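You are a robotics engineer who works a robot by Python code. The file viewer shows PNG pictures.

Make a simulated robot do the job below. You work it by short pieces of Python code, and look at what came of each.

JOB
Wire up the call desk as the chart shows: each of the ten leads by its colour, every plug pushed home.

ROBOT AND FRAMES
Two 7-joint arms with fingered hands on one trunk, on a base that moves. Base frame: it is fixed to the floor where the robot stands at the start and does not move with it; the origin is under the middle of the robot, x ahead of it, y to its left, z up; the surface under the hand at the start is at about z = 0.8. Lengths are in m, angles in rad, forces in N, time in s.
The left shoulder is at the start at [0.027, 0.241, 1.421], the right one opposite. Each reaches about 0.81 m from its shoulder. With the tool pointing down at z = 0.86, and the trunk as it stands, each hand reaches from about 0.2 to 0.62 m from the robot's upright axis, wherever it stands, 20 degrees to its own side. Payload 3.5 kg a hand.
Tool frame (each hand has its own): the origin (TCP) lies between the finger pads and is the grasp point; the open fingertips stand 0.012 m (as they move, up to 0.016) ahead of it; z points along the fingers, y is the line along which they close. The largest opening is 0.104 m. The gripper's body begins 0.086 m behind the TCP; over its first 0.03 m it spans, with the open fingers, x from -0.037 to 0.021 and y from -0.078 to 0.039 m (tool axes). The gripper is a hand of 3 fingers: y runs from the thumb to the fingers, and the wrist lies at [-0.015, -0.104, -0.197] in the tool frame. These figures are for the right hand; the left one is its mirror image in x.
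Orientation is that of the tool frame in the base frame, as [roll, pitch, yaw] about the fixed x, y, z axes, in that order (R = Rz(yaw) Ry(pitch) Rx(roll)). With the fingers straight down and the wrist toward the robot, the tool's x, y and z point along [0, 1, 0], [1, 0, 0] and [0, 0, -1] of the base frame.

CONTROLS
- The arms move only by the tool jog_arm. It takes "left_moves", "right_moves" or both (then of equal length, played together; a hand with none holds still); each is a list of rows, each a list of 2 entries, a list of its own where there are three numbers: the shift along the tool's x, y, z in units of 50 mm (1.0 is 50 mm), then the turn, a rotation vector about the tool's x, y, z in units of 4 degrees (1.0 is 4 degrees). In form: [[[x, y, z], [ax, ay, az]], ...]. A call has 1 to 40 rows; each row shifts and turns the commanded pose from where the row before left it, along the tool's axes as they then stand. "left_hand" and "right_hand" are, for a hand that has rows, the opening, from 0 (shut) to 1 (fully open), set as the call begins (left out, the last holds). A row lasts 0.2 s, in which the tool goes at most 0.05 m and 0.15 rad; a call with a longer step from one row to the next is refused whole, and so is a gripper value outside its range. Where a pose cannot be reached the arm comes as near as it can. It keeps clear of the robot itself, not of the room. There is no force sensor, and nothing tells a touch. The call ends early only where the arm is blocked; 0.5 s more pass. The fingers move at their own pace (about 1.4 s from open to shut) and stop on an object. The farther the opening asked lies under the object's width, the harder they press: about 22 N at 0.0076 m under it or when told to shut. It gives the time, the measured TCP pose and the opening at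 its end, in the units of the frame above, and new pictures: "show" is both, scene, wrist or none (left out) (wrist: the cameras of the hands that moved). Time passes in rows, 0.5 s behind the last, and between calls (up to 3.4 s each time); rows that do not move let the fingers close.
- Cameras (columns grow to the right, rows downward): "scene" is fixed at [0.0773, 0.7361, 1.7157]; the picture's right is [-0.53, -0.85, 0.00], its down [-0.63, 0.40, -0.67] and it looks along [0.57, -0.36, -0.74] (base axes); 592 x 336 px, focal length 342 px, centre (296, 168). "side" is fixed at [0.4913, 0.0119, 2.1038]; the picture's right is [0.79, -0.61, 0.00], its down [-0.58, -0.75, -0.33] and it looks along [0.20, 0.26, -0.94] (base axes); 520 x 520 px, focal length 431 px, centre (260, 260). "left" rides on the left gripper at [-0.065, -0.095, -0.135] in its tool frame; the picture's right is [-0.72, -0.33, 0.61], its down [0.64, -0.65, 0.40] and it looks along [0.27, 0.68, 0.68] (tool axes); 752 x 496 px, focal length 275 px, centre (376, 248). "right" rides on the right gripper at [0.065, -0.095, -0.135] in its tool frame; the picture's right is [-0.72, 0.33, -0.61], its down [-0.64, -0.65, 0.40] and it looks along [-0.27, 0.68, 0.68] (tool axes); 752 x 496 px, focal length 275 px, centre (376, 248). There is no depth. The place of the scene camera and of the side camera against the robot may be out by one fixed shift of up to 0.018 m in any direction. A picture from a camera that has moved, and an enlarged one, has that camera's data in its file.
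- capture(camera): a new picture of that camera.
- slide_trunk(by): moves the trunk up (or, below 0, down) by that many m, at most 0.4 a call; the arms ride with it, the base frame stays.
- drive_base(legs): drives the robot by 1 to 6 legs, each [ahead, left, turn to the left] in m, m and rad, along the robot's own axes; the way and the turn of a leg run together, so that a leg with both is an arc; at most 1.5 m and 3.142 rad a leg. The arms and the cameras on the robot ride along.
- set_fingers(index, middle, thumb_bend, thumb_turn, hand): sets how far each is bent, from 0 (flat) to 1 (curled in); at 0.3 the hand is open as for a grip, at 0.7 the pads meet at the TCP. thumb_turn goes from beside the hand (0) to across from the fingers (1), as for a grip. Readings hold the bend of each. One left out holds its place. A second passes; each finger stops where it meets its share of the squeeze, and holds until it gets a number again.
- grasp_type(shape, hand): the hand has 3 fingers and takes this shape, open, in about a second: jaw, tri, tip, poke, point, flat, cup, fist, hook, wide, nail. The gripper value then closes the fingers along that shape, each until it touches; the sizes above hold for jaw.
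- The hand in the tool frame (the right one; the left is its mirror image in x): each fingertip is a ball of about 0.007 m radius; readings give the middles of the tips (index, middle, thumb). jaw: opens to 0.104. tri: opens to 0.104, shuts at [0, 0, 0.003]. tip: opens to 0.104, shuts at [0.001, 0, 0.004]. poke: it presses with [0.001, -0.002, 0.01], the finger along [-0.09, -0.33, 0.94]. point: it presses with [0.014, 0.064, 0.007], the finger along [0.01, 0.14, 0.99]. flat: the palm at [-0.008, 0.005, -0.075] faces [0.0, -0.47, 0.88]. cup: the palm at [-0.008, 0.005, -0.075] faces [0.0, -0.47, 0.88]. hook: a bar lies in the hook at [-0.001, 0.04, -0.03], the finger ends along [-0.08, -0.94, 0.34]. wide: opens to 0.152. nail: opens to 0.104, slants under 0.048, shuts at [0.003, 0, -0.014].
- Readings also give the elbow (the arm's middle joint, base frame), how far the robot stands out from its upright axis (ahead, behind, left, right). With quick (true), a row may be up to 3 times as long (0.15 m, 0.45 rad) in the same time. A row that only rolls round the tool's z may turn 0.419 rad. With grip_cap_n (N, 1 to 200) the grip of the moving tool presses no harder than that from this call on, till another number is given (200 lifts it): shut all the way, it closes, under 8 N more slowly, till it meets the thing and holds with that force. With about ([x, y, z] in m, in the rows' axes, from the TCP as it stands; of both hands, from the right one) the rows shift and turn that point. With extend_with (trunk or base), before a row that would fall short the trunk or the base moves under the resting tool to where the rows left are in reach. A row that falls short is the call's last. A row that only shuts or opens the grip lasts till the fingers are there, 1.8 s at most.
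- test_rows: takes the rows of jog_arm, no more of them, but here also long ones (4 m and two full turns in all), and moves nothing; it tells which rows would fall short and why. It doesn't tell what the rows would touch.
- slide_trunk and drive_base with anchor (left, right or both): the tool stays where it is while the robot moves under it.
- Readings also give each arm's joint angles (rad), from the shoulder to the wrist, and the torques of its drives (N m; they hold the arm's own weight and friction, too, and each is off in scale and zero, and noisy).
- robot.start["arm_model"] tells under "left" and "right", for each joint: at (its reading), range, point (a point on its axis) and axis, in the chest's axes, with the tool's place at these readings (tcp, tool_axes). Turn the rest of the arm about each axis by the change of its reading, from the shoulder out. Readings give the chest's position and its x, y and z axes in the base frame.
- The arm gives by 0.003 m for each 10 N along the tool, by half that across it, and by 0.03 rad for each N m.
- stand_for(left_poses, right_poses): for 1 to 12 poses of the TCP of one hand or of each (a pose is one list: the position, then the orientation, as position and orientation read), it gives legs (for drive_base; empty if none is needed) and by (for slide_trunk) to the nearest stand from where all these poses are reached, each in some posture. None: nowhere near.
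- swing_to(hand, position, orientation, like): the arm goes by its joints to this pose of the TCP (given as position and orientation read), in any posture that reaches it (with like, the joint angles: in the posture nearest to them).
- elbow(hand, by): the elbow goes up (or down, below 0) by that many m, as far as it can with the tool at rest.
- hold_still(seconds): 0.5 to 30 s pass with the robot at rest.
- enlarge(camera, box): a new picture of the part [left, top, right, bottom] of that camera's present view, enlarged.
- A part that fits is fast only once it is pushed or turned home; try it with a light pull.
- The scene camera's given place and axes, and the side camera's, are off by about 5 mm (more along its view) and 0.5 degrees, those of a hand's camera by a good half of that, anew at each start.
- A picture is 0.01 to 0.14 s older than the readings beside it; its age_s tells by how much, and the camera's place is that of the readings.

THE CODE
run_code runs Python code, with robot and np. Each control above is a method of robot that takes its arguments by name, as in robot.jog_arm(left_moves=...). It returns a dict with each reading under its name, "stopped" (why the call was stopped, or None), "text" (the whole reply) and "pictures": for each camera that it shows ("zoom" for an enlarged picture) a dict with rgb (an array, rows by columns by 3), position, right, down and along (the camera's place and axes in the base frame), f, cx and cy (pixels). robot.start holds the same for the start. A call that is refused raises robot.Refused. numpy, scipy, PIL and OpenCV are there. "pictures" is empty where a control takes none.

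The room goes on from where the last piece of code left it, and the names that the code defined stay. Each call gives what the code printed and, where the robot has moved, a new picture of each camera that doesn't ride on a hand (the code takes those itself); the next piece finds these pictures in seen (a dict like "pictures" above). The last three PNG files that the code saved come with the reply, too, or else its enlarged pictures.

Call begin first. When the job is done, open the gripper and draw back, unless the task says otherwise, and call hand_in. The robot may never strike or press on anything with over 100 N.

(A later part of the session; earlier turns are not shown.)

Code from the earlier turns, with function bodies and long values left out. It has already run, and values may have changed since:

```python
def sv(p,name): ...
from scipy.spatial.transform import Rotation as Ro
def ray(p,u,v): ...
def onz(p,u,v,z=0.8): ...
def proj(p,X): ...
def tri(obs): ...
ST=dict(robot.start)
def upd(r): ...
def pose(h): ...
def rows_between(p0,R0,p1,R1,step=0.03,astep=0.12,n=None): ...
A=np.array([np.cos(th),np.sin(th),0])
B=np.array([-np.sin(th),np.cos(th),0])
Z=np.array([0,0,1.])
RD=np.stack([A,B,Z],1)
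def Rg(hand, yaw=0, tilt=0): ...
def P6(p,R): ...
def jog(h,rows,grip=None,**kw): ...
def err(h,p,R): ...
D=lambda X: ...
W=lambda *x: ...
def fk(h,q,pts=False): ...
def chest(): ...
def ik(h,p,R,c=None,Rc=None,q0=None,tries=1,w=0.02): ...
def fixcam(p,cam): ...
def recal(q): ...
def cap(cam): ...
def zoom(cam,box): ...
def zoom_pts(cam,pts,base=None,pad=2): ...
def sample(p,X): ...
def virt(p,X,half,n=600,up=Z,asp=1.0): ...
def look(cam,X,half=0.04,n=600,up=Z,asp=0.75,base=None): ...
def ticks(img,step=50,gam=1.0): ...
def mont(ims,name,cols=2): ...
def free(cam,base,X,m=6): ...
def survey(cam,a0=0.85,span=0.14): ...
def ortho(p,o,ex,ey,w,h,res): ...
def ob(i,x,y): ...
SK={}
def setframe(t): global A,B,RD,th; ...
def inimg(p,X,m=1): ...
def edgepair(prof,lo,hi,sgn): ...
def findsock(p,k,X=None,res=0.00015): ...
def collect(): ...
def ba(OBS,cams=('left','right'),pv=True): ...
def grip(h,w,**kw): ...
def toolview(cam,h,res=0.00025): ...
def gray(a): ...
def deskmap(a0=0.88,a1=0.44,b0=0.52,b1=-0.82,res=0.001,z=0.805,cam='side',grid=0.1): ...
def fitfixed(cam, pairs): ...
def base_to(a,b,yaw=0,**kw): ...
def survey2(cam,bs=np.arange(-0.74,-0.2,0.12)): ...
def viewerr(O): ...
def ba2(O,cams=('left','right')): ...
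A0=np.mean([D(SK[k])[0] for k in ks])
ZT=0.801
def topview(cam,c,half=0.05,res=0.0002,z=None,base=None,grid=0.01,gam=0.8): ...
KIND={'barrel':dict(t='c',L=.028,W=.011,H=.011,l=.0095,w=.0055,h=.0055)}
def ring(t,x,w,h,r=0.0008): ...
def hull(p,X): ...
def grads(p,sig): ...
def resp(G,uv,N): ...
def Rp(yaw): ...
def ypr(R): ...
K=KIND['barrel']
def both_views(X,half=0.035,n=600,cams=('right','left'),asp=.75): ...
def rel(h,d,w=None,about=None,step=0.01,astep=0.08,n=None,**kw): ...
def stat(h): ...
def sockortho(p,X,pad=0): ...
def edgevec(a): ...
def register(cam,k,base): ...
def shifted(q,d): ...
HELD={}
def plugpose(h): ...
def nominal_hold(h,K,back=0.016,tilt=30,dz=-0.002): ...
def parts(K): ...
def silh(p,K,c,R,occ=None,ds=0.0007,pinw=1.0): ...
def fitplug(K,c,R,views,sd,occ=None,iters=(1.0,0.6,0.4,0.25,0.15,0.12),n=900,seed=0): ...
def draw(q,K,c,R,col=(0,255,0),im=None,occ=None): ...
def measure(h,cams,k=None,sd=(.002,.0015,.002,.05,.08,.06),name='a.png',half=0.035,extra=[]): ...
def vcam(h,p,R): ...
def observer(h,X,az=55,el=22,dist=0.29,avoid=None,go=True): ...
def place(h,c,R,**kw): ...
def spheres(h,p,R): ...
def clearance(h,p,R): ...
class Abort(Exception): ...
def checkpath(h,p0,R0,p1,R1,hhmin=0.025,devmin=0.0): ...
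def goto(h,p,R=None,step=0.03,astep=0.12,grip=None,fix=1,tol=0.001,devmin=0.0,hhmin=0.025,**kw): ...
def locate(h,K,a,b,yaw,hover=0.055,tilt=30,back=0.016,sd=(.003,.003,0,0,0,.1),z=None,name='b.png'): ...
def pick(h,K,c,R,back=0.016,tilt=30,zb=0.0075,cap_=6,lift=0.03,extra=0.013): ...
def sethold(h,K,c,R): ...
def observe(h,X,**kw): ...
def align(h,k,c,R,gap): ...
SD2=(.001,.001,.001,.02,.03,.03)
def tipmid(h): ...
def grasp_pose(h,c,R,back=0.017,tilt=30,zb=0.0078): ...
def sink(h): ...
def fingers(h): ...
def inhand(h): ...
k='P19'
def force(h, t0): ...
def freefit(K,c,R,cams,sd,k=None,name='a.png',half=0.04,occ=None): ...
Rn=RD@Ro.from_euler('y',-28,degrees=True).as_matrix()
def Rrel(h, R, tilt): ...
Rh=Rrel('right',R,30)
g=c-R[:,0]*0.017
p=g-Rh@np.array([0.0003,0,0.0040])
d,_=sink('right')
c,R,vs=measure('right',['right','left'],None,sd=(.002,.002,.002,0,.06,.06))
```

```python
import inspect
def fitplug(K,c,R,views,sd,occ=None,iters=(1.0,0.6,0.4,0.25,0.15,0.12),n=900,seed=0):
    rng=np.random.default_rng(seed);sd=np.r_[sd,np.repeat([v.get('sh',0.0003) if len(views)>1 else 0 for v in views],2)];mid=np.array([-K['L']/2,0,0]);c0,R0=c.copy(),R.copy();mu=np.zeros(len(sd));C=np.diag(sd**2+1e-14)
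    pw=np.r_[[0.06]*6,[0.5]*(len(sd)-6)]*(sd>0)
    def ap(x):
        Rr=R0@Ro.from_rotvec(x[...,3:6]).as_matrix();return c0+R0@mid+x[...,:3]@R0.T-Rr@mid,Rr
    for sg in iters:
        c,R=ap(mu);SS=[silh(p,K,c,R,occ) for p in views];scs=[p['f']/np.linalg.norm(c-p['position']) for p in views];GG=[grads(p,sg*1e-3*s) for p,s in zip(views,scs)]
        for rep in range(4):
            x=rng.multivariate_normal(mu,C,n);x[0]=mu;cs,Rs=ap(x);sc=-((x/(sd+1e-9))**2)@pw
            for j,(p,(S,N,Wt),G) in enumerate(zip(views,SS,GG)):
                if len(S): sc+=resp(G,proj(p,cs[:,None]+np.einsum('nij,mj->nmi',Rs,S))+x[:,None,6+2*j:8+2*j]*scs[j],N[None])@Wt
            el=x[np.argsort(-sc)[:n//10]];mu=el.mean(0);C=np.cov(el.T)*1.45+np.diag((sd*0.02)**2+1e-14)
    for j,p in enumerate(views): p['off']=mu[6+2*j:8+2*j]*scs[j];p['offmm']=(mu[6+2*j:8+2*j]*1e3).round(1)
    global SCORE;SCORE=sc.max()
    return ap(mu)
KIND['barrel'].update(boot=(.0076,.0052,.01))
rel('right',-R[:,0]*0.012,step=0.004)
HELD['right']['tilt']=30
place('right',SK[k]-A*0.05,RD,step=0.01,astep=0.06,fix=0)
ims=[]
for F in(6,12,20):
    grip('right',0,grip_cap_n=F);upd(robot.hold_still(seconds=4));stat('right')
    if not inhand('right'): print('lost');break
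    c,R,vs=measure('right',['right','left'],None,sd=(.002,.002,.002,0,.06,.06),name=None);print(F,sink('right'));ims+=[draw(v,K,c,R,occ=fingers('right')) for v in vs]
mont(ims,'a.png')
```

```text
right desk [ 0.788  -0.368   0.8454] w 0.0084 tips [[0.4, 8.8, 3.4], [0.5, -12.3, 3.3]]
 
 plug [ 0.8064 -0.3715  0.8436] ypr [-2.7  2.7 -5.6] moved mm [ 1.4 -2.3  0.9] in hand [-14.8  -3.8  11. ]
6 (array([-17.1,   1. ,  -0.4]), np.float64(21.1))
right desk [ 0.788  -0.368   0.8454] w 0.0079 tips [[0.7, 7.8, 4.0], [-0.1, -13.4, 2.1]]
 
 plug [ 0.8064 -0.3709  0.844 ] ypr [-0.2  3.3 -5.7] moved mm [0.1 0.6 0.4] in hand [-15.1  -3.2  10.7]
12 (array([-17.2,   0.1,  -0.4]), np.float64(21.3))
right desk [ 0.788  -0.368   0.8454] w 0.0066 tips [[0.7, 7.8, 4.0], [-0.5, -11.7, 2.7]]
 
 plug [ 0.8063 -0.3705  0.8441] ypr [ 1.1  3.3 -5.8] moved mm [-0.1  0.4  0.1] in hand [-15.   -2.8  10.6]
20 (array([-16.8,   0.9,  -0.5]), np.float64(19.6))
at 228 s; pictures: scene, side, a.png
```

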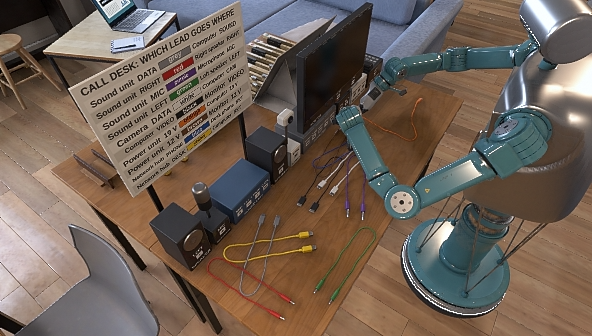

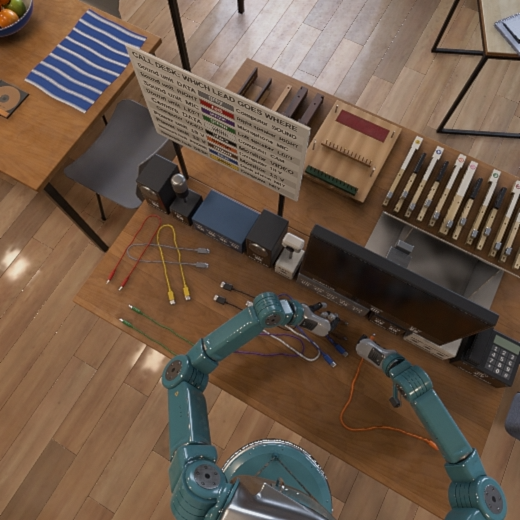

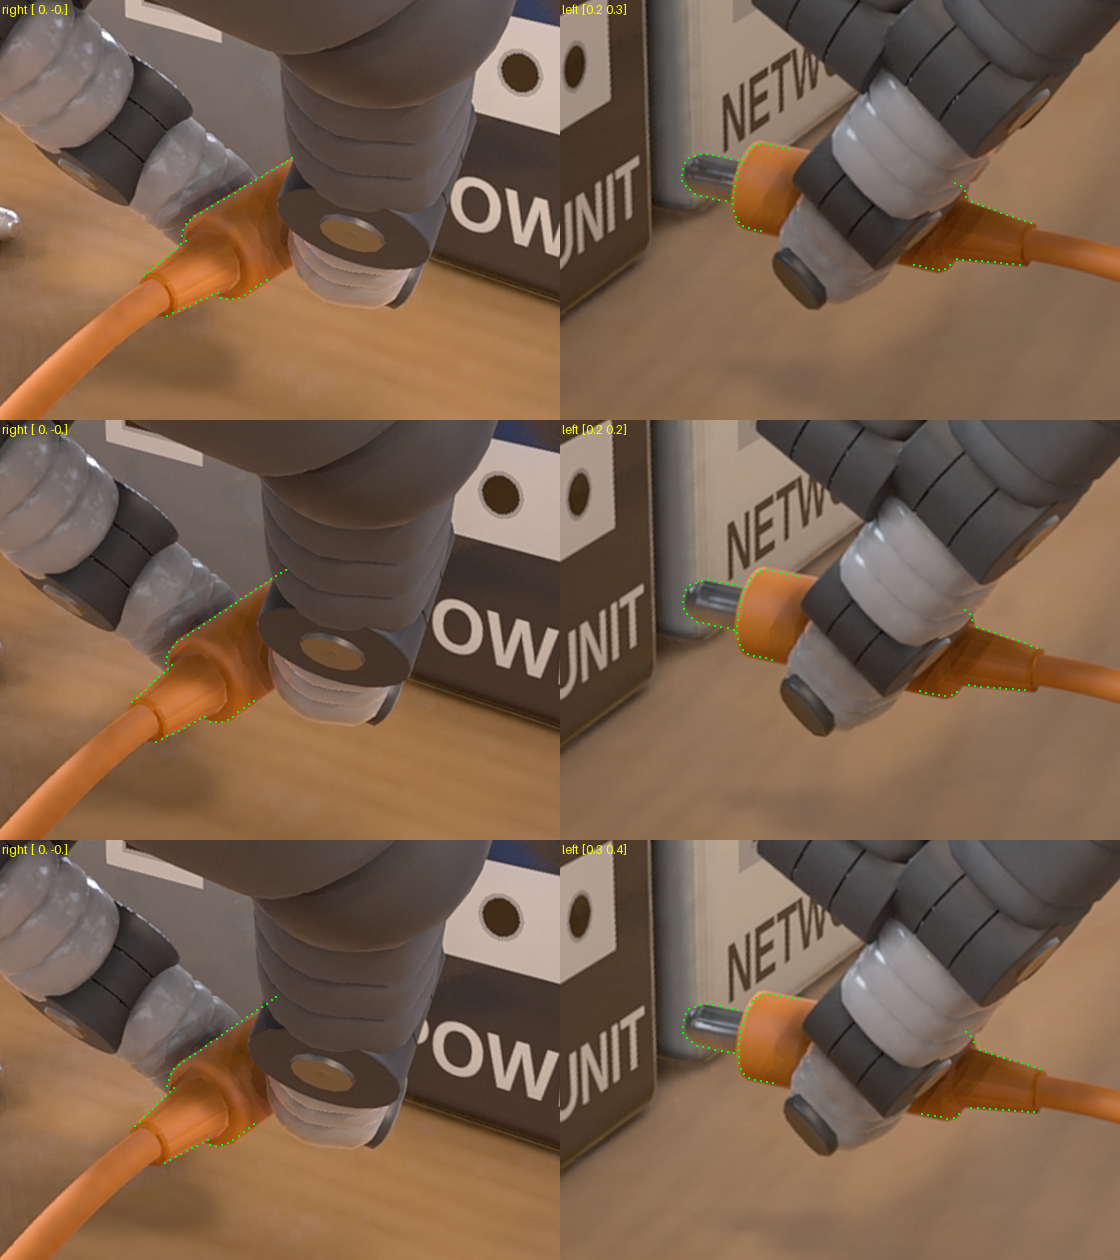

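```python
def approach(h,k,gap=0.0015,n=3,tol=0.0005):
    K=HELD[h]['K'];o='left' if h=='right' else 'right'
    place(h,SK[k]-A*(K['l']+0.005),RD,step=0.01,fix=0)
    for i in range(n+1):
        c,R,vs=measure(h,[h,o],k,sd=SD2 if i else (.0015,.0015,.0015,.03,.04,.04));e=D(c+R[:,0]*K['l']-SK[k])
        if not inhand(h): raise Abort('plug lost')
        if i==n or (i and np.hypot(e[1],e[2])<tol and abs(ypr(R)[:2]).max()<2): break
        align(h,k,c,R,gap)
    return c,R,e
def inhand(h): 
    T=np.array(ST[h+'_fingertips']);return np.linalg.norm(T[0]-T[2])>0.006+HELD[h]['K']['W']
c,R,e=approach('right',k)
T0=np.array(ST['right_joint torques'])
if np.hypot(e[1],e[2])<0.0007:
    rel('right',A*(0.004-e[0])-B*e[1]-Z*e[2],step=0.0015);stat('right');print('F',force('right',T0))
    c,R,vs=measure('right',['right','left'],k,sd=(.002,.001,.001,.02,.04,.04),name='b.png');print(sink('right'))
```

```text
reg right [ 1.2 -0.3] 0.47 reg left [0.5 0.2] 0.45 
 plug [ 0.8411 -0.3657  0.8401] ypr [ 0.2  0.3 -5.6] moved mm [0.2 1.4 0.3] in hand [-15.4  -1.5  10.4]
 tip-socket mm [-5.32  2.81 -0.88] shoulder [-14.32   2.78  -0.92]
 reg right [1.3 0.5] 0.42 reg left [0.6 0.2] 0.42 
 plug [ 0.8465 -0.3684  0.8398] ypr [ 0.4 -0.  -5.6] moved mm [-0.2 -0.3  0.4] in hand [-15.4  -1.8   9.9]
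 tip-socket mm [ 0.06  0.08 -1.22] shoulder [-8.94  0.02 -1.22]
 reg right [-0.1 -0.1] 0.41 reg left [0.5 0.2] 0.45 
 plug [ 0.8445 -0.3694  0.8411] ypr [ 0.9  0.5 -5.6] moved mm [ 0.4  1.1 -0.3] in hand [-15.6  -0.7  10.4]
 tip-socket mm [-1.91 -0.85  0.15] shoulder [-10.91  -0.98   0.07]
 reg right [ 1.2 -0.6] 0.42 reg left [0.5 0.2] 0.44 
 plug [ 0.8444 -0.3683  0.8408] ypr [ 0.7 -0.1 -5.4] moved mm [-0.6 -0.5  0.6] in hand [-15.3  -1.2   9.6]
 tip-socket mm [-2.    0.22 -0.23] shoulder [-11.     0.11  -0.22]
right desk [ 0.8326 -0.3657  0.8434] w 0.0063 tips [[0.7, 7.8, 4.0], [0.7, -11.9, 2.8]]
F [ 4.1 -1.   0.6]
 reg right [ 0.7 -1.8] 0.44 reg left [0.6 0.3] 0.41 
 plug [ 0.8481 -0.3676  0.8412] ypr [-0.6  0.1 -5.5] moved mm [-2.5 -0.3 -0.5] in hand [-12.8  -1.5   9. ]
 tip-socket mm [1.71 0.79 0.17] shoulder [-7.29  0.88  0.15]
(array([-14.6,  -0.3,  -1.2]), np.float64(19.7))
at 234 s; pictures: scene, side, a.png, b.png
```

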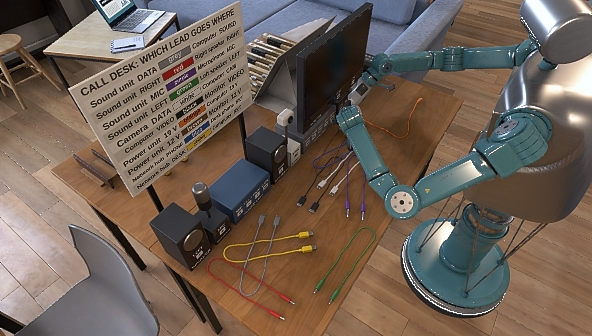

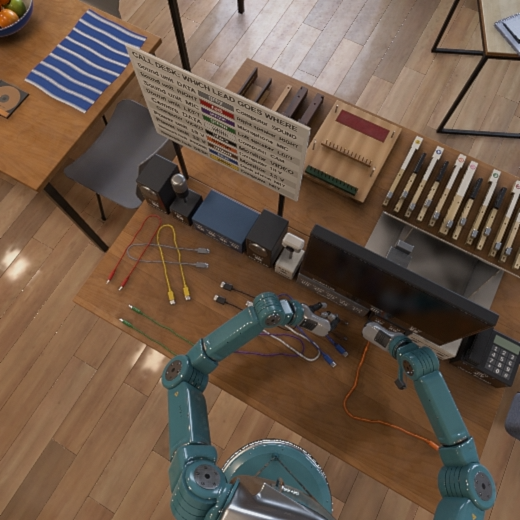

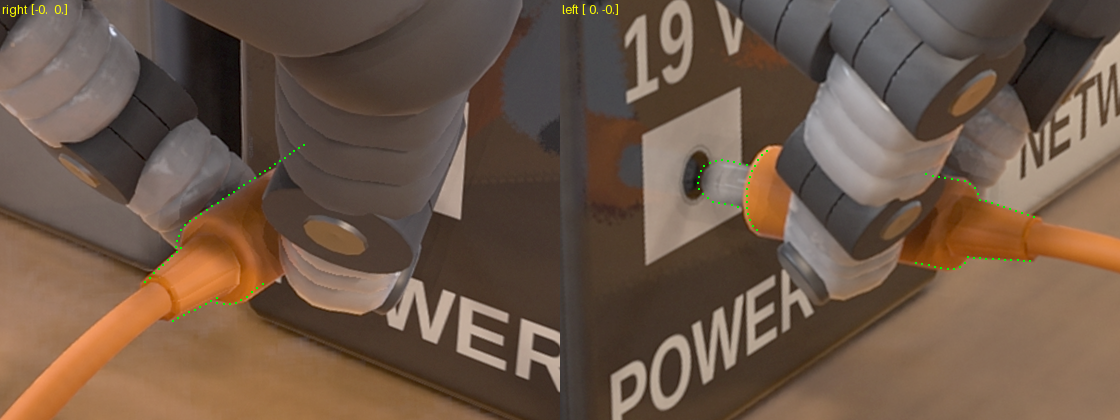

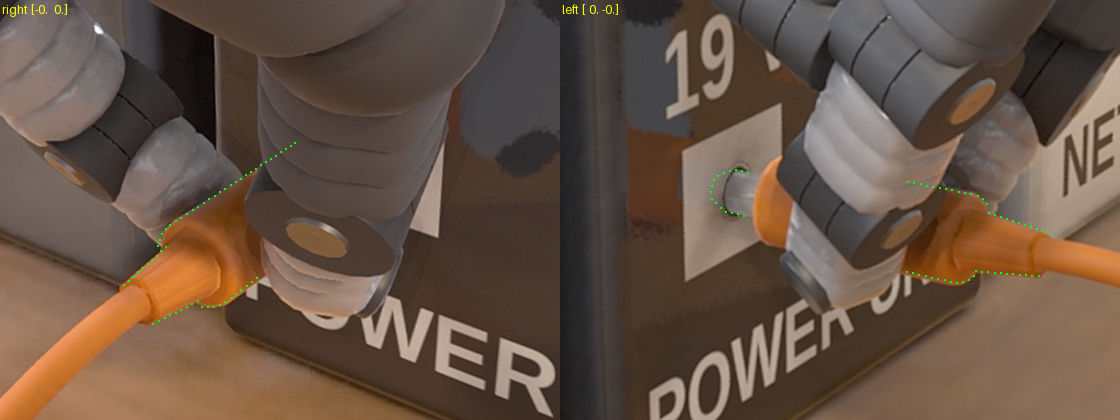

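```python
grip('right',0,grip_cap_n=200);stat('right')
rel('right',-B*0.0009,n=1);print('F',force('right',T0))
c,R,vs=measure('right',['right','left'],k,sd=(.002,.001,.001,.02,.04,.04),name=None);print(sink('right'))
rel('right',A*0.003,n=2);stat('right');print('F',force('right',T0))
c,R,vs=measure('right',['right','left'],k,sd=(.002,.001,.001,.02,.04,.04));print(sink('right'))
```

```text
right desk [ 0.8329 -0.3654  0.8437] w 0.0055 tips [[0.8, 9.3, 3.2], [1.3, -10.2, 1.7]]
F [ 1.2 -2.7  1. ]
 reg right [-0.9 -0.1] 0.47 reg left [0.6 0.3] 0.42 
 plug [ 0.8483 -0.3669  0.8416] ypr [-1.4 -0.9 -5.5] moved mm [2.2 0.6 1. ] in hand [-15.3  -0.8   9.1]
 tip-socket mm [1.88 1.31 0.44] shoulder [-7.12  1.53  0.58]
(array([-18. ,   0.3,  -2.3]), np.float64(19.1))
right desk [ 0.832  -0.3664  0.8441] w 0.0058 tips [[2.1, 8.8, 3.7], [1.3, -10.2, 1.7]]
F [ 4.  -2.8  1.7]
 reg right [ 1.4 -2.3] 0.45 reg left [0.9 0.6] 0.41 
 plug [ 0.8493 -0.3673  0.8415] ypr [-1.3 -0.3 -5.4] moved mm [-0.4  0.3 -1.4] in hand [-14.3  -0.6  10.1]
 tip-socket mm [2.94 0.92 0.43] shoulder [-6.06  1.12  0.49]
(array([-17.6,  -0.1,  -0.7]), np.float64(19.1))
at 235 s; pictures: scene, side, a.png
```

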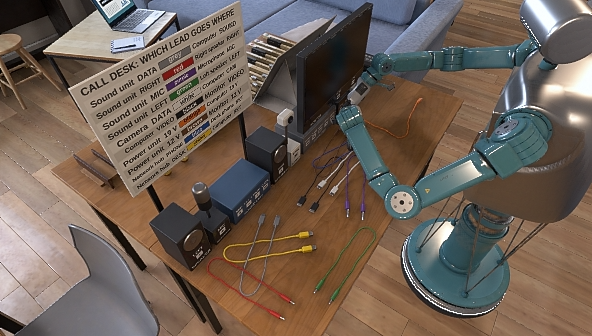

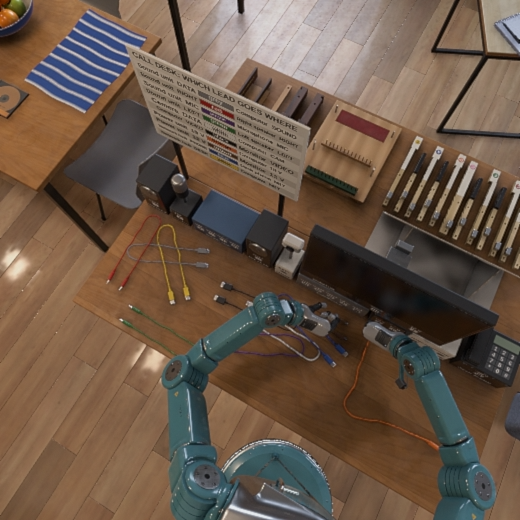

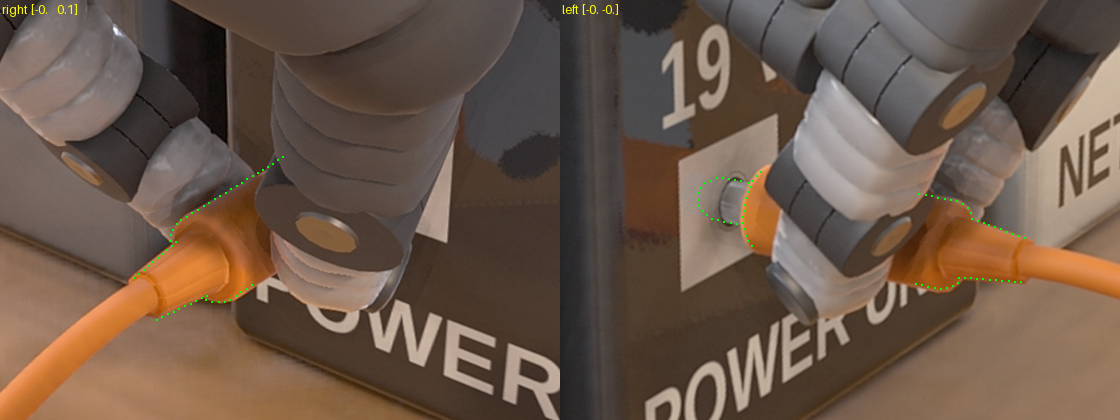

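```python
rel('right',A*0.008,step=0.0015);stat('right');print('F',force('right',T0))
c,R,vs=measure('right',['right','left'],k,sd=(.002,.001,.001,.02,.04,.04));print(sink('right'))
```

```text
right desk [ 0.8396 -0.3667  0.8429] w 0.0056 tips [[1.4, 8.5, 3.8], [2.1, -10.5, 1.3]]
F [11.  -1.4  1.4]
 reg right [ 1.4 -0.6] 0.47 reg left [0.9 0.6] 0.39 
 plug [ 0.8548 -0.3695  0.841 ] ypr [-5.1 -0.3 -5.4] moved mm [-2.1 -1.9  0.7] in hand [-12.8  -2.6   8.5]
 tip-socket mm [ 8.38 -1.87 -0.06] shoulder [-0.59 -1.07 -0.02]
(array([-15.8,   0.5,  -1.2]), np.float64(19.2))
at 237 s; pictures: scene, side, a.png
```

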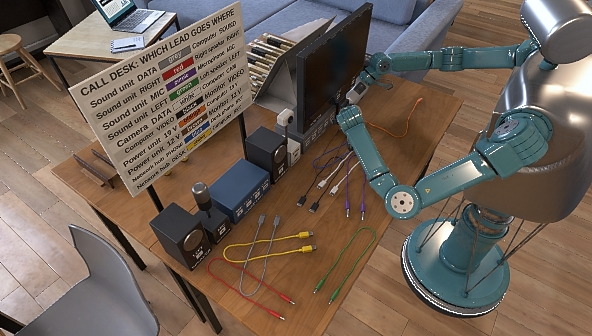

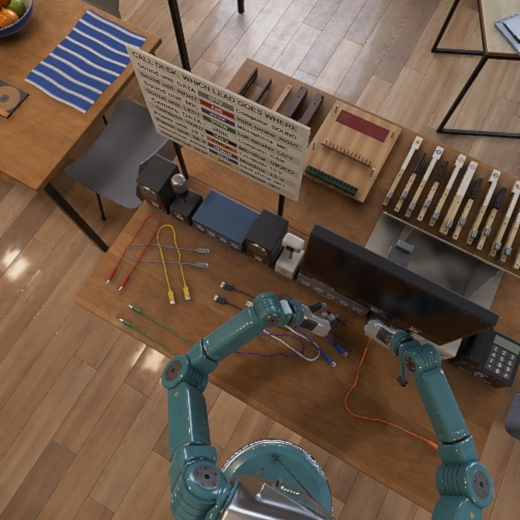

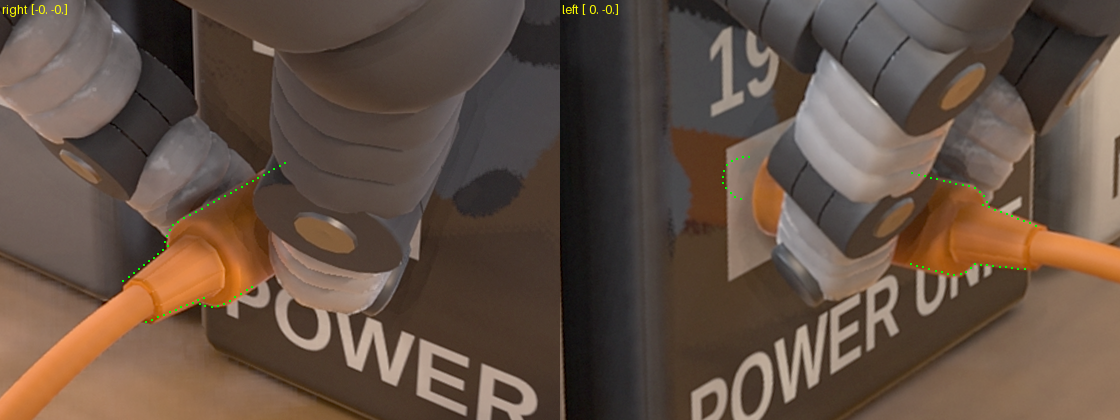

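```python
rel('right',A*0.002,n=2);stat('right');print('F',force('right',T0))
rel('right',-A*0.003,n=2);stat('right');print('F',force('right',T0))
grip('right',K['W']+0.009)
rel('right',-A*0.008+Z*0.025,step=0.008);rel('right',-A*0.03+Z*0.02)
c,R=freefit(K,SK[k],RD,['right','left'],(.0015,.0005,.0005,0,.03,.03),k,half=0.03)
```

```text
right desk [ 0.8399 -0.3666  0.8428] w 0.0056 tips [[1.4, 8.5, 3.8], [2.1, -10.5, 1.3]]
F [13.5 -0.3  0.9]
right desk [ 0.8396 -0.3667  0.8434] w 0.0056 tips [[1.4, 8.5, 3.8], [2.1, -10.5, 1.3]]
F [ 7.9 -2.2  3.2]
plug [ 0.8542 -0.3684  0.8402] [-1.4 -3.2 -0. ] tip-socket [ 7.83 -0.2  -1.34] shoulder [-1.16  0.03 -0.84]
at 242 s; pictures: scene, side, a.png
```

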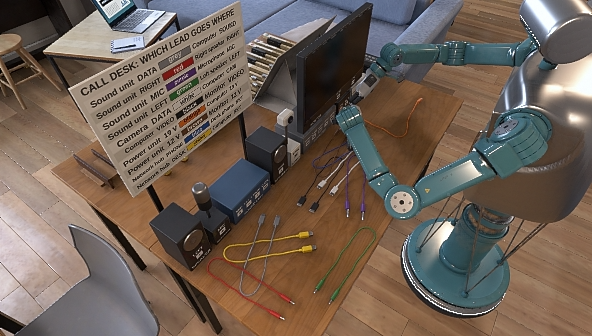

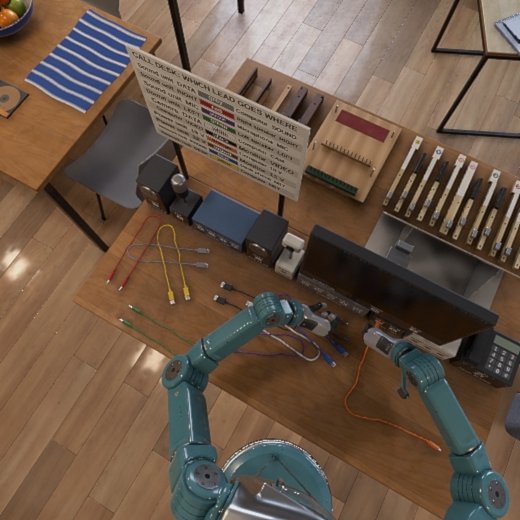

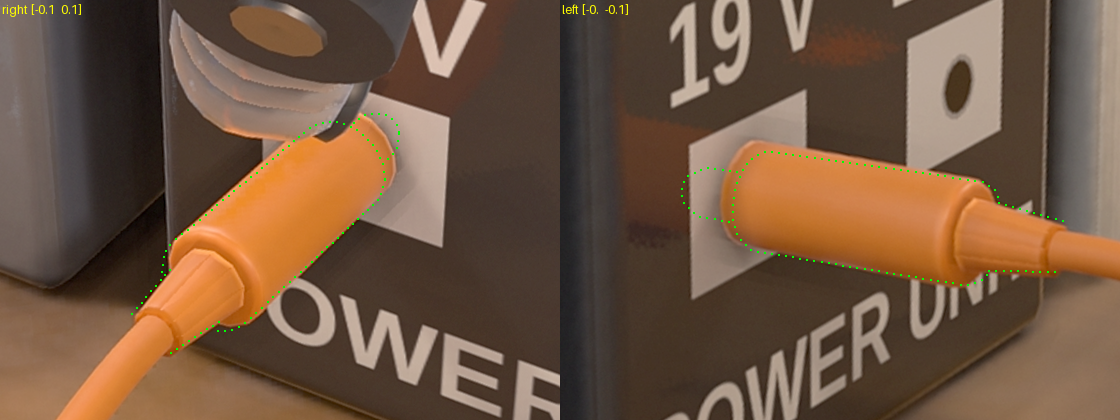

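```python
_silh=silh
def silh(p,K,c,R,occ=None,ds=0.0007,pinw=1.0):
    S,N,Wt=_silh(p,K,c,R,occ,ds,pinw)
    if K.get('nopin'): ok=S[:,0]<=1e-5
    else: ok=((c+S@R.T)@A<A0-0.0008)|(S[:,0]<=1e-5)
    return S[ok],N[ok],Wt[ok]
def seated(K,k,cams=('right','left'),name='a.png'):
    K2=dict(K,nopin=True,l=0.0021,c=0.001)
    c,R=freefit(K2,SK[k]-A*0.0002,RD,cams,(.001,.0003,.0003,0,.02,.02),k,name=name,half=0.03);return c,R
goto('right',W(0.70,-0.50,0.92),Rg('right',0,40),fix=0)
c,R=seated(K,k)
mont([look('side',SK[k]-A*.01,0.03,560,up=A),look('scene',SK[k]-A*.01,0.03,560)],'b.png')
```

```text
plug [ 0.8557 -0.3687  0.841 ] [-1.  -0.6 -0. ] tip-socket [ 2.39 -0.31 -0.07] shoulder [ 0.3  -0.28 -0.05]
at 243 s; pictures: scene, side, a.png, b.png
```

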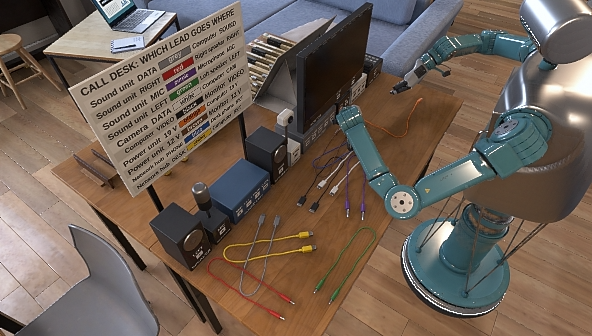

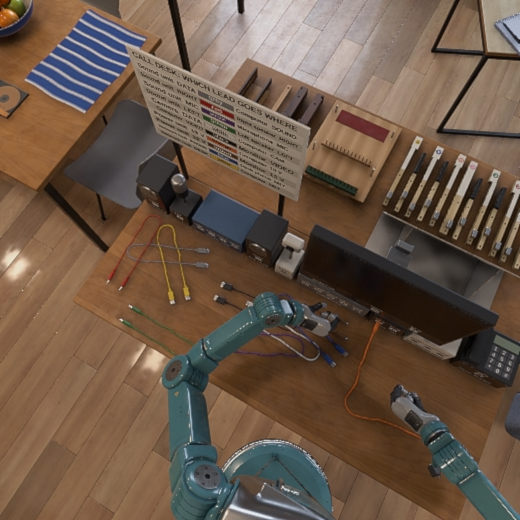

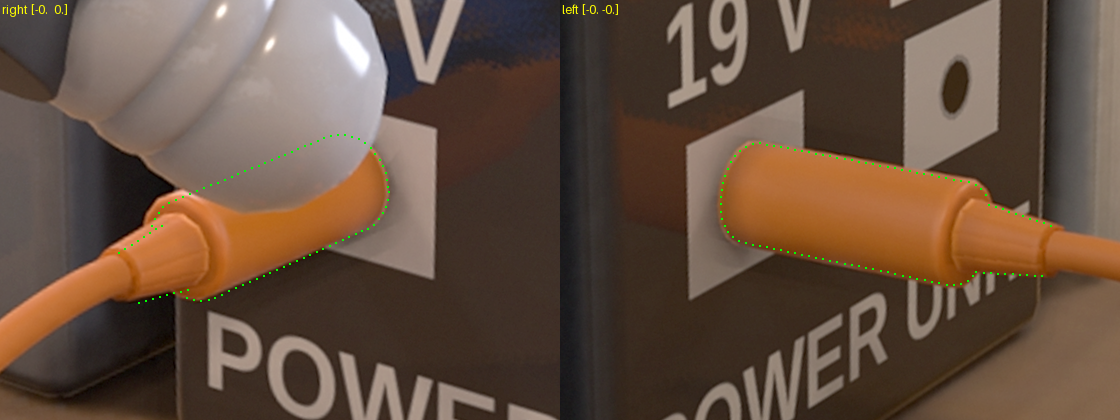

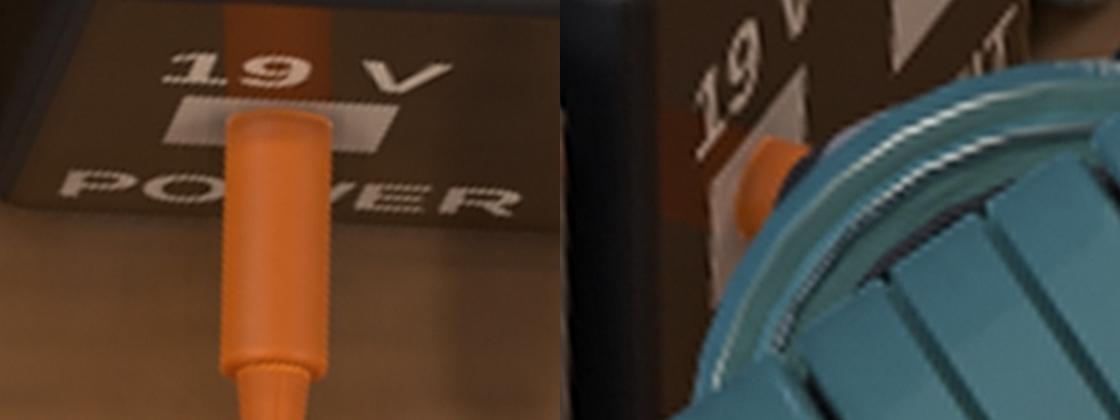

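```python
goto('left',W(0.66,-0.32,0.97),Rg('left',-20,40),fix=0)
goto('right',W(0.60,-0.70,0.96),Rg('right',-30,30),fix=0)
topview('side',W(0.6,-0.65,0.8065),0.06,0.00025).save('a.png')
upd(robot.slide_trunk(by=0.06,anchor='both'))
c,R,im=locate('right',K,0.604,-0.66,-98,sd=(.005,.005,0,0,0,.15))
```

```text
Traceback (most recent call last):
  File "code50", line 3, in <module>
    goto('right',W(0.60,-0.70,0.96),Rg('right',-30,30),fix=0)
    ~~~~^^^^^^^^^^^^^^^^^^^^^^^^^^^^^^^^^^^^^^^^^^^^^^^^^^^^^
  File "code29", line 29, in goto
    if not t.startswith('every row is in reach'): raise Abort(t[:500])
                                                  ^^^^^^^^^^^^^^^^^^^^
Abort: right hand would fall short: row 8 (row 8: joint 4 at its end (1 is at the shoulder); short by 0.029 m and 0.07 rad; the last pose is in reach with the trunk moved by 0.05 m; with extend_with the robot looks for a place from which the rows are in reach)
right fingertips at the last pose, as now bent (base frame): [[0.832, -0.397, 0.955], [0.81, -0.415, 1.004], [0.826, -0.431, 0.955]]
at 245 s; pictures: scene, side
```

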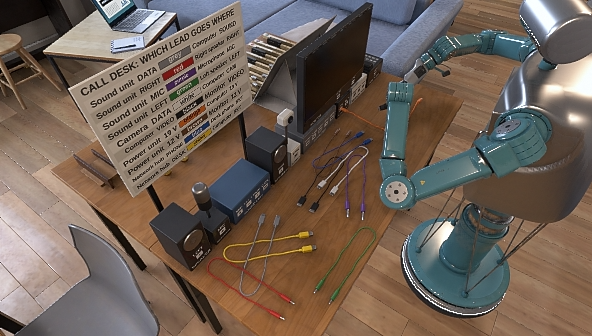

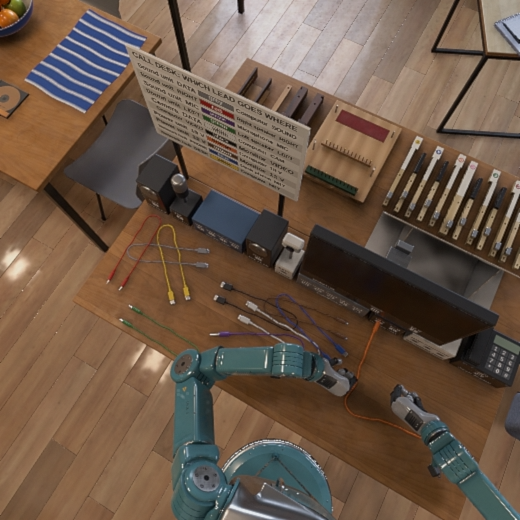

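```python
def trunk_to(z,anchor='both'):
    d=z-ST['chest position'][2]
    if abs(d)>0.015: upd(robot.slide_trunk(by=float(d),anchor=anchor) if anchor else robot.slide_trunk(by=float(d)))
    print('chest',D(ST['chest position']))
topview('side',W(0.6,-0.65,0.8065),0.06,0.00025).save('a.png')
trunk_to(1.27)
goto('right',W(0.62,-0.66,0.92),Rg('right',-50,30),fix=0)
c,R,im=locate('right',K,0.604,-0.66,-98,sd=(.005,.005,0,0,0,.15))
```

```text
chest [ 0.2185 -0.3907  1.2674]
located [ 0.6215 -0.6642  0.8065] [-96.6   0.    0. ] shift [17.5 -4.2  0. ]
at 251 s; pictures: scene, side, a.png, b.png
```

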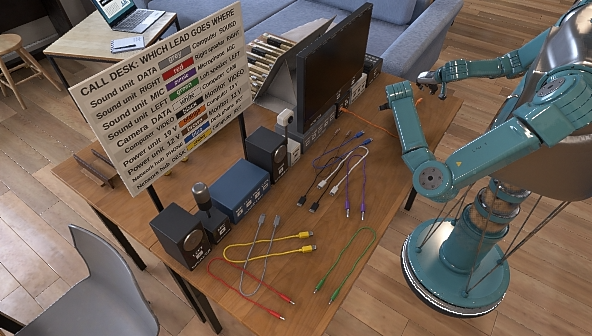

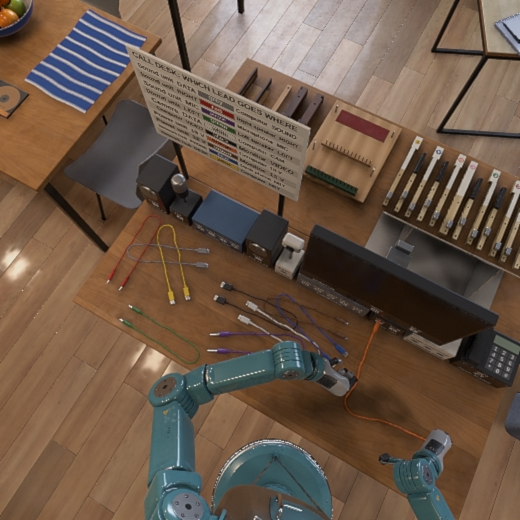

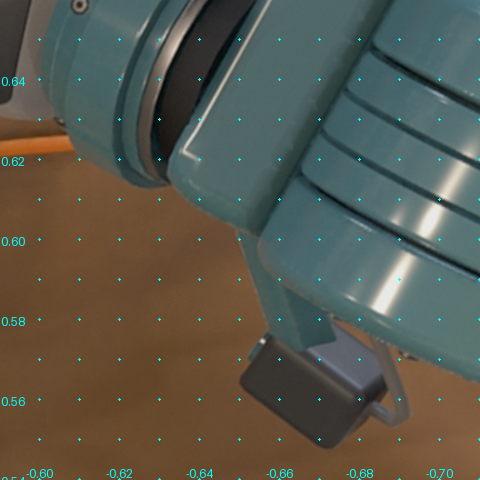

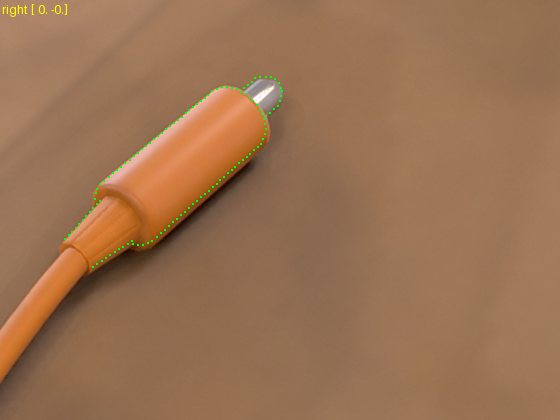

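```python
def stat(h): print(h,D(pose(h)[0]),'w',ST[h+'_gripper_width'],'bend',ST[h+'_bend'],'tips',(np.array(ST[h+'_fingertips'])[[0,2]]*1e3).round(1).tolist(),'tip z',((pose(h)[0]+np.array(ST[h+'_fingertips'])[[0,2]]@pose(h)[1].T)[:,2]*1e3-ZT*1e3).round(1))
def grasp_pose(h,c,R,back=0.017,tilt=30,zb=0.0078,roll=0):
    Rh=Rg(h,ypr(R)[0],tilt);f=Rp(ypr(R)[0])[:,0]
    Rh=Ro.from_rotvec(f*np.radians(roll)*(1 if h=='right' else -1)).as_matrix()@Rh   # + lowers the thumb
    g=c-R[:,0]*back;g[2]=ZT+zb;return g-Rh@tipmid(h),Rh
goto('left',W(0.68,-0.42,0.92),Rg('left',-45,55),fix=0)
h='right';p,Rh=grasp_pose(h,c,R,0.017,30,0.0075,roll=4)
goto(h,p+Z*0.018,Rh,grip=0.022/0.104,grip_cap_n=6);T0=np.array(ST['right_joint torques'])
goto(h,p,Rh,step=0.006,fix=0);stat(h);print(force(h,T0))
g=c-R[:,0]*.017;ims=[look('left',g,0.03,500)]
grip(h,0,grip_cap_n=5);stat(h);print(force(h,T0));ims.append(look('left',g,0.03,500))
rel(h,-Z*0.004,n=2);stat(h);print(force(h,T0));ims.append(look('left',g,0.03,500))
grip(h,0,grip_cap_n=12);stat(h);print(force(h,T0));ims.append(look('left',g,0.03,500))
sethold(h,K,c,R)
rel(h,Z*0.016,step=0.002);stat(h);ims.append(look('left',g+Z*.012,0.03,500))
upd(robot.hold_still(seconds=5));stat(h);ims.append(look('left',g+Z*.012,0.03,500))
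mont(ims,'a.png',2)
```

```text
right [ 0.6227 -0.6451  0.8136] w 0.0191 bend [0.61, 0.93, 0.63, 1.0] tips [[0.8, 18.2, 4.2], [-0.3, -18.0, 2.7]] tip z [9.8 9.2]
[ 1.6  1.  -3.2]
right [ 0.6245 -0.646   0.8143] w 0.0062 bend [0.67, 0.96, 0.67, 1.0] tips [[0.7, 9.5, 4.6], [-0.2, -11.7, 3.3]] tip z [9.6 9.7]
[ 0.   0.8 -1.1]
right [ 0.6243 -0.6454  0.8138] w 0.0054 bend [0.67, 0.97, 0.67, 1.0] tips [[0.7, 9.5, 4.6], [-2.5, -12.0, 2.4]] tip z [ 9.1 11.2]
[ 0.8  0.7 -6. ]
right [ 0.6243 -0.6456  0.8141] w 0.0035 bend [0.67, 1.0, 0.68, 1.0] tips [[0.9, 7.7, 4.5], [-1.8, -11.6, 2.9]] tip z [ 9.3 10.7]
[-0.6  0.6 -4.6]
right [ 0.6213 -0.6464  0.8257] w 0.0018 bend [0.71, 1.0, 0.69, 1.0] tips [[2.8, 2.9, 2.9], [0.9, -6.9, 1.8]] tip z [21.  22.2]
right [ 0.6212 -0.6462  0.8256] w 0.0001 bend [0.7, 1.0, 0.7, 1.0] tips [[3.9, 2.8, 4.1], [-0.3, -5.6, 3.5]] tip z [19.3 21.4]
at 266 s; pictures: scene, side, a.png
```

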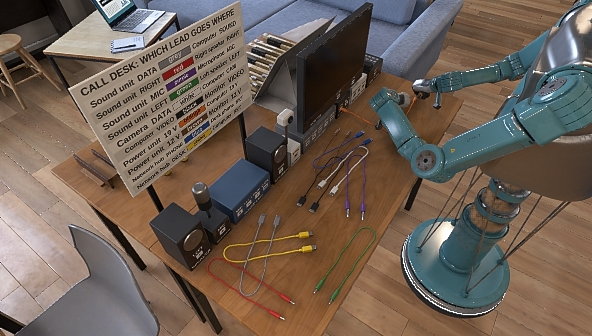

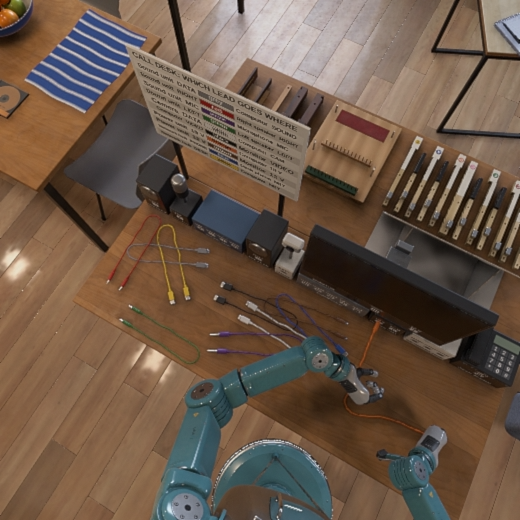

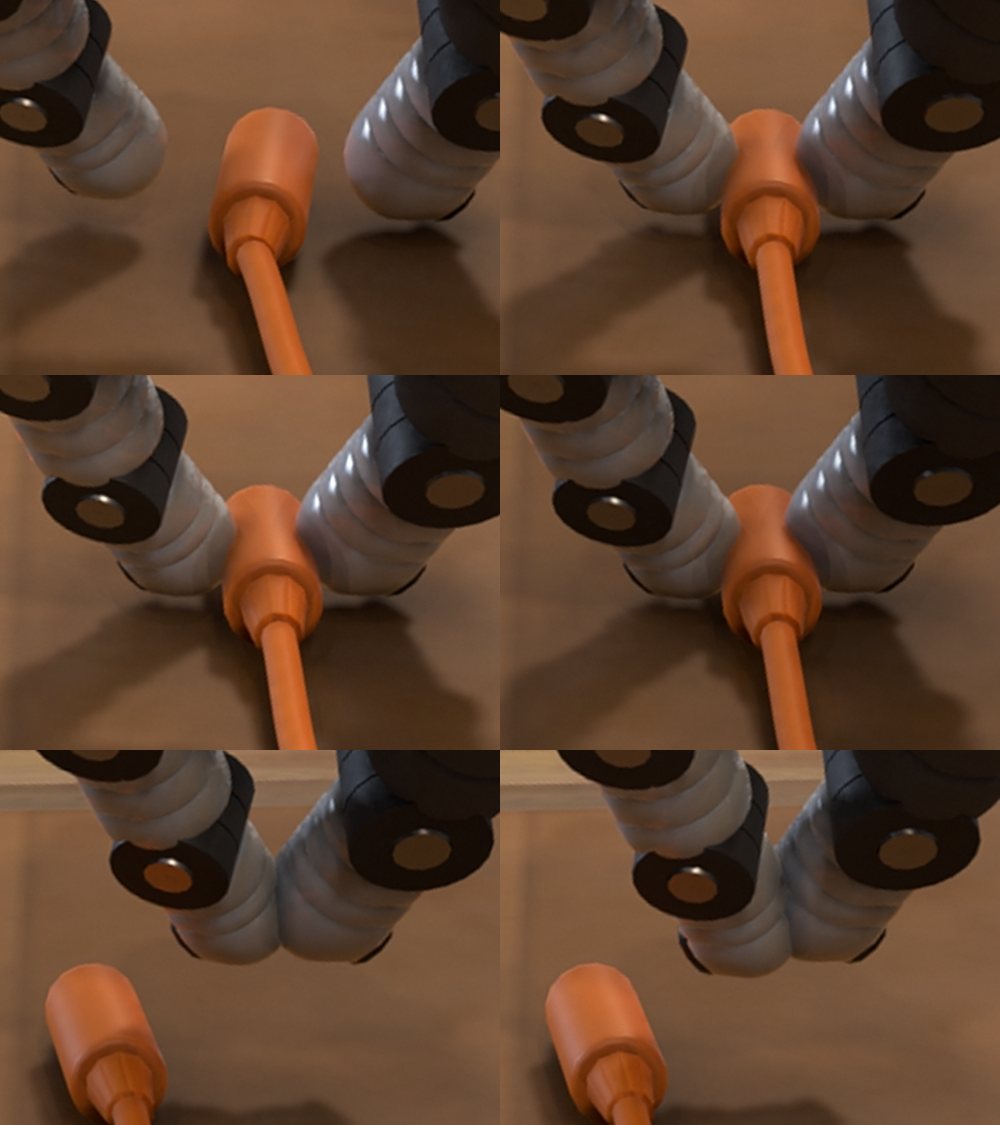

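```python
grip(h,0.024,grip_cap_n=5);rel(h,Z*0.03,step=0.015)
upd(robot.grasp_type(shape='nail',hand=h));grip(h,0.021)
c,R,im=locate(h,K,0.646,-0.662,-90,sd=(.005,.005,0,0,0,.15))
def trial(h,c,R,tilt,zb,roll=0,back=0.017,caps=(5,12,20),cam='left'):
    p,Rh=grasp_pose(h,c,R,back,tilt,zb,roll)
    goto(h,p+Z*0.018,Rh,grip=(K['W']+0.010)/0.104,grip_cap_n=5);T0=np.array(ST[h+'_joint torques'])
    goto(h,p,Rh,step=0.006,fix=0);stat(h);print(force(h,T0))
    g=c-R[:,0]*back;ims=[look(cam,g,0.035,500,asp=.6)]
    grip(h,0,grip_cap_n=caps[0]);stat(h);print(force(h,T0));ims.append(look(cam,g,0.035,500,asp=.6))
    sethold(h,K,c,R)
    rel(h,Z*0.016,step=0.004);stat(h);ims.append(look(cam,g+Z*.012,0.035,500,asp=.6))
    for F in caps:
        grip(h,0,grip_cap_n=F);upd(robot.hold_still(seconds=3));stat(h);ims.append(look(cam,g+Z*.012,0.035,500,asp=.6))
        if not inhand(h): print('lost at',F);break
    mont(ims,'a.png',2)
trial(h,c,R,0,0.0075)
```

```text
located [ 0.6451 -0.6595  0.8065] [-83.6  -0.    0. ] shift [-0.9  2.5  0. ]
right [ 0.6416 -0.647   0.7926] w 0.0211 bend [0.72, 0.93, 0.5, 1.0] tips [[3.2, 17.6, -13.6], [1.7, -17.8, -15.2]] tip z [5.1 6.8]
[-0.3  0.4  0.6]
right [ 0.6419 -0.6465  0.7926] w 0.0067 bend [0.75, 0.97, 0.5, 1.0] tips [[3.7, 9.4, -13.5], [1.9, -12.9, -14.6]] tip z [5.1 6.2]
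[-2.4 -0.4  2. ]
right [ 0.643  -0.6458  0.8094] w 0.0059 bend [0.75, 1.0, 0.5, 1.0] tips [[3.2, 7.9, -12.6], [1.9, -12.9, -14.6]] tip z [21. 23.]
right [ 0.643  -0.6457  0.8095] w 0.0059 bend [0.75, 1.0, 0.5, 1.0] tips [[3.2, 7.9, -12.6], [1.9, -12.9, -14.6]] tip z [21.1 23.1]
right [ 0.643  -0.6457  0.8095] w 0.0053 bend [0.75, 1.0, 0.5, 1.0] tips [[5.3, 8.2, -14.1], [3.7, -11.9, -14.7]] tip z [22.5 23.2]
right [ 0.643  -0.6457  0.8095] w 0.0049 bend [0.75, 1.0, 0.5, 1.0] tips [[2.9, 7.6, -14.0], [3.6, -11.2, -15.1]] tip z [22.5 23.6]
at 289 s; pictures: scene, side, b.png, a.png
```

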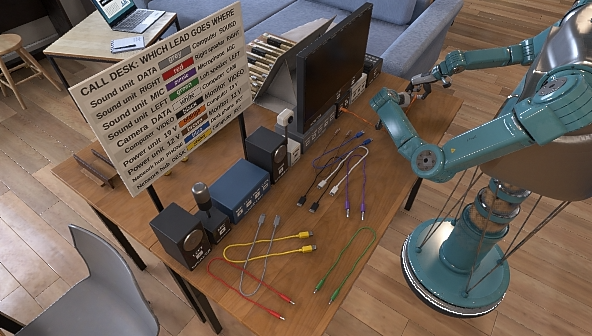

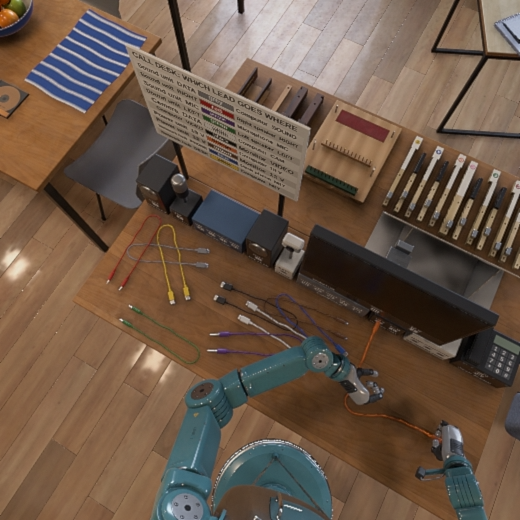

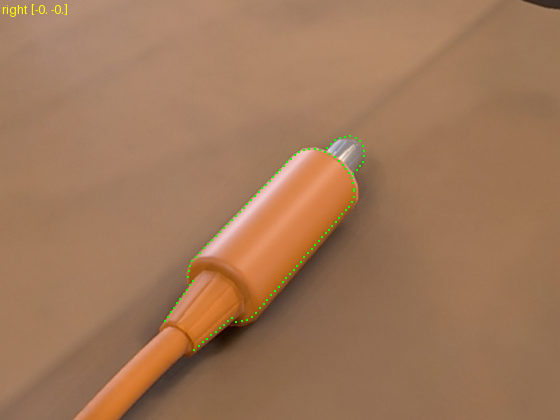

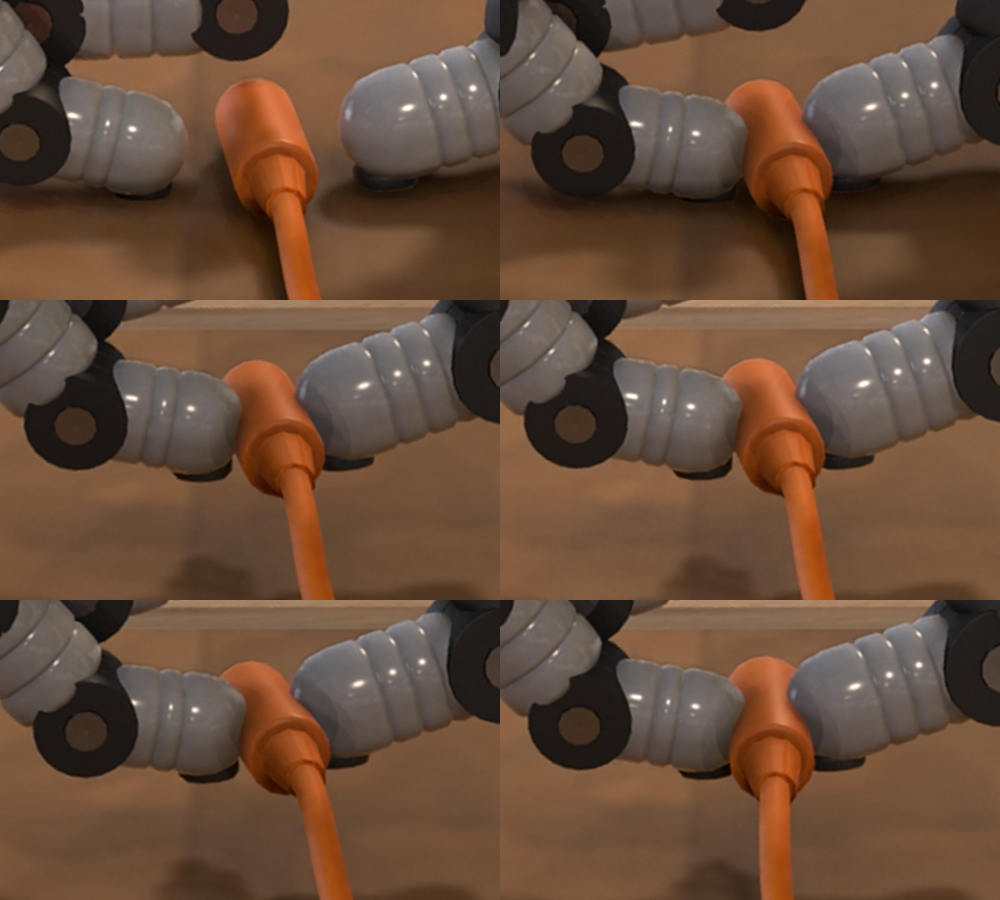

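```python
def putdown(h,a,b,yaw,carry=0.015,opening=0.010,up=0.035):
    K=HELD[h]['K'];c=W(a,b,ZT+K['H']/2);tl=HELD[h].get('tilt',30)
    place(h,c+Z*carry,Rp(yaw),step=0.015,astep=0.1,fix=0)
    place(h,c+Z*0.001,Rp(yaw),step=0.005,fix=0)
    grip(h,K['W']+opening,grip_cap_n=5);rel(h,Z*up,step=0.01)
HELD[h]['tilt']=0
putdown(h,0.56,-0.64,-85)
goto('left',W(0.65,-0.39,0.92),Rg('left',-50,55),fix=0)
c,R,im=locate(h,K,0.56,-0.64,-85,sd=(.005,.005,0,0,0,.15),tilt=20)
trial(h,c,R,20,0.0055,back=0.019)
```

```text
located [ 0.5571 -0.6399  0.8065] [-95.2  -0.    0. ] shift [-2.9  0.1 -0. ]
right [ 0.5593 -0.6303  0.7961] w 0.0202 bend [0.72, 0.93, 0.5, 1.0] tips [[2.6, 17.5, -14.1], [1.8, -19.3, -15.4]] tip z [7.5 8.8]
[ 3.2  2.1 -7.5]
right [ 0.5586 -0.6287  0.7962] w 0.0114 bend [0.74, 0.93, 0.5, 1.0] tips [[3.3, 10.2, -13.8], [1.6, -12.9, -14.5]] tip z [7.  8.2]
[ 0.9  1.  -5.1]
right [ 0.5578 -0.629   0.81  ] w 0.0071 bend [0.75, 0.97, 0.5, 1.0] tips [[4.0, 9.8, -13.8], [3.1, -13.3, -15.5]] tip z [20.6 22.4]
right [ 0.558  -0.6289  0.81  ] w 0.0063 bend [0.75, 0.97, 0.5, 1.0] tips [[4.1, 9.0, -13.2], [3.1, -13.3, -15.5]] tip z [20.  22.4]
right [ 0.558  -0.6289  0.81  ] w 0.0062 bend [0.75, 1.0, 0.5, 1.0] tips [[3.7, 8.4, -13.8], [3.1, -13.3, -15.5]] tip z [20.7 22.4]
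right [ 0.558  -0.6289  0.81  ] w 0.0055 bend [0.75, 1.0, 0.5, 1.0] tips [[3.7, 8.4, -13.8], [3.1, -13.3, -15.5]] tip z [20.7 22.4]
at 312 s; pictures: scene, side, b.png, a.png
```

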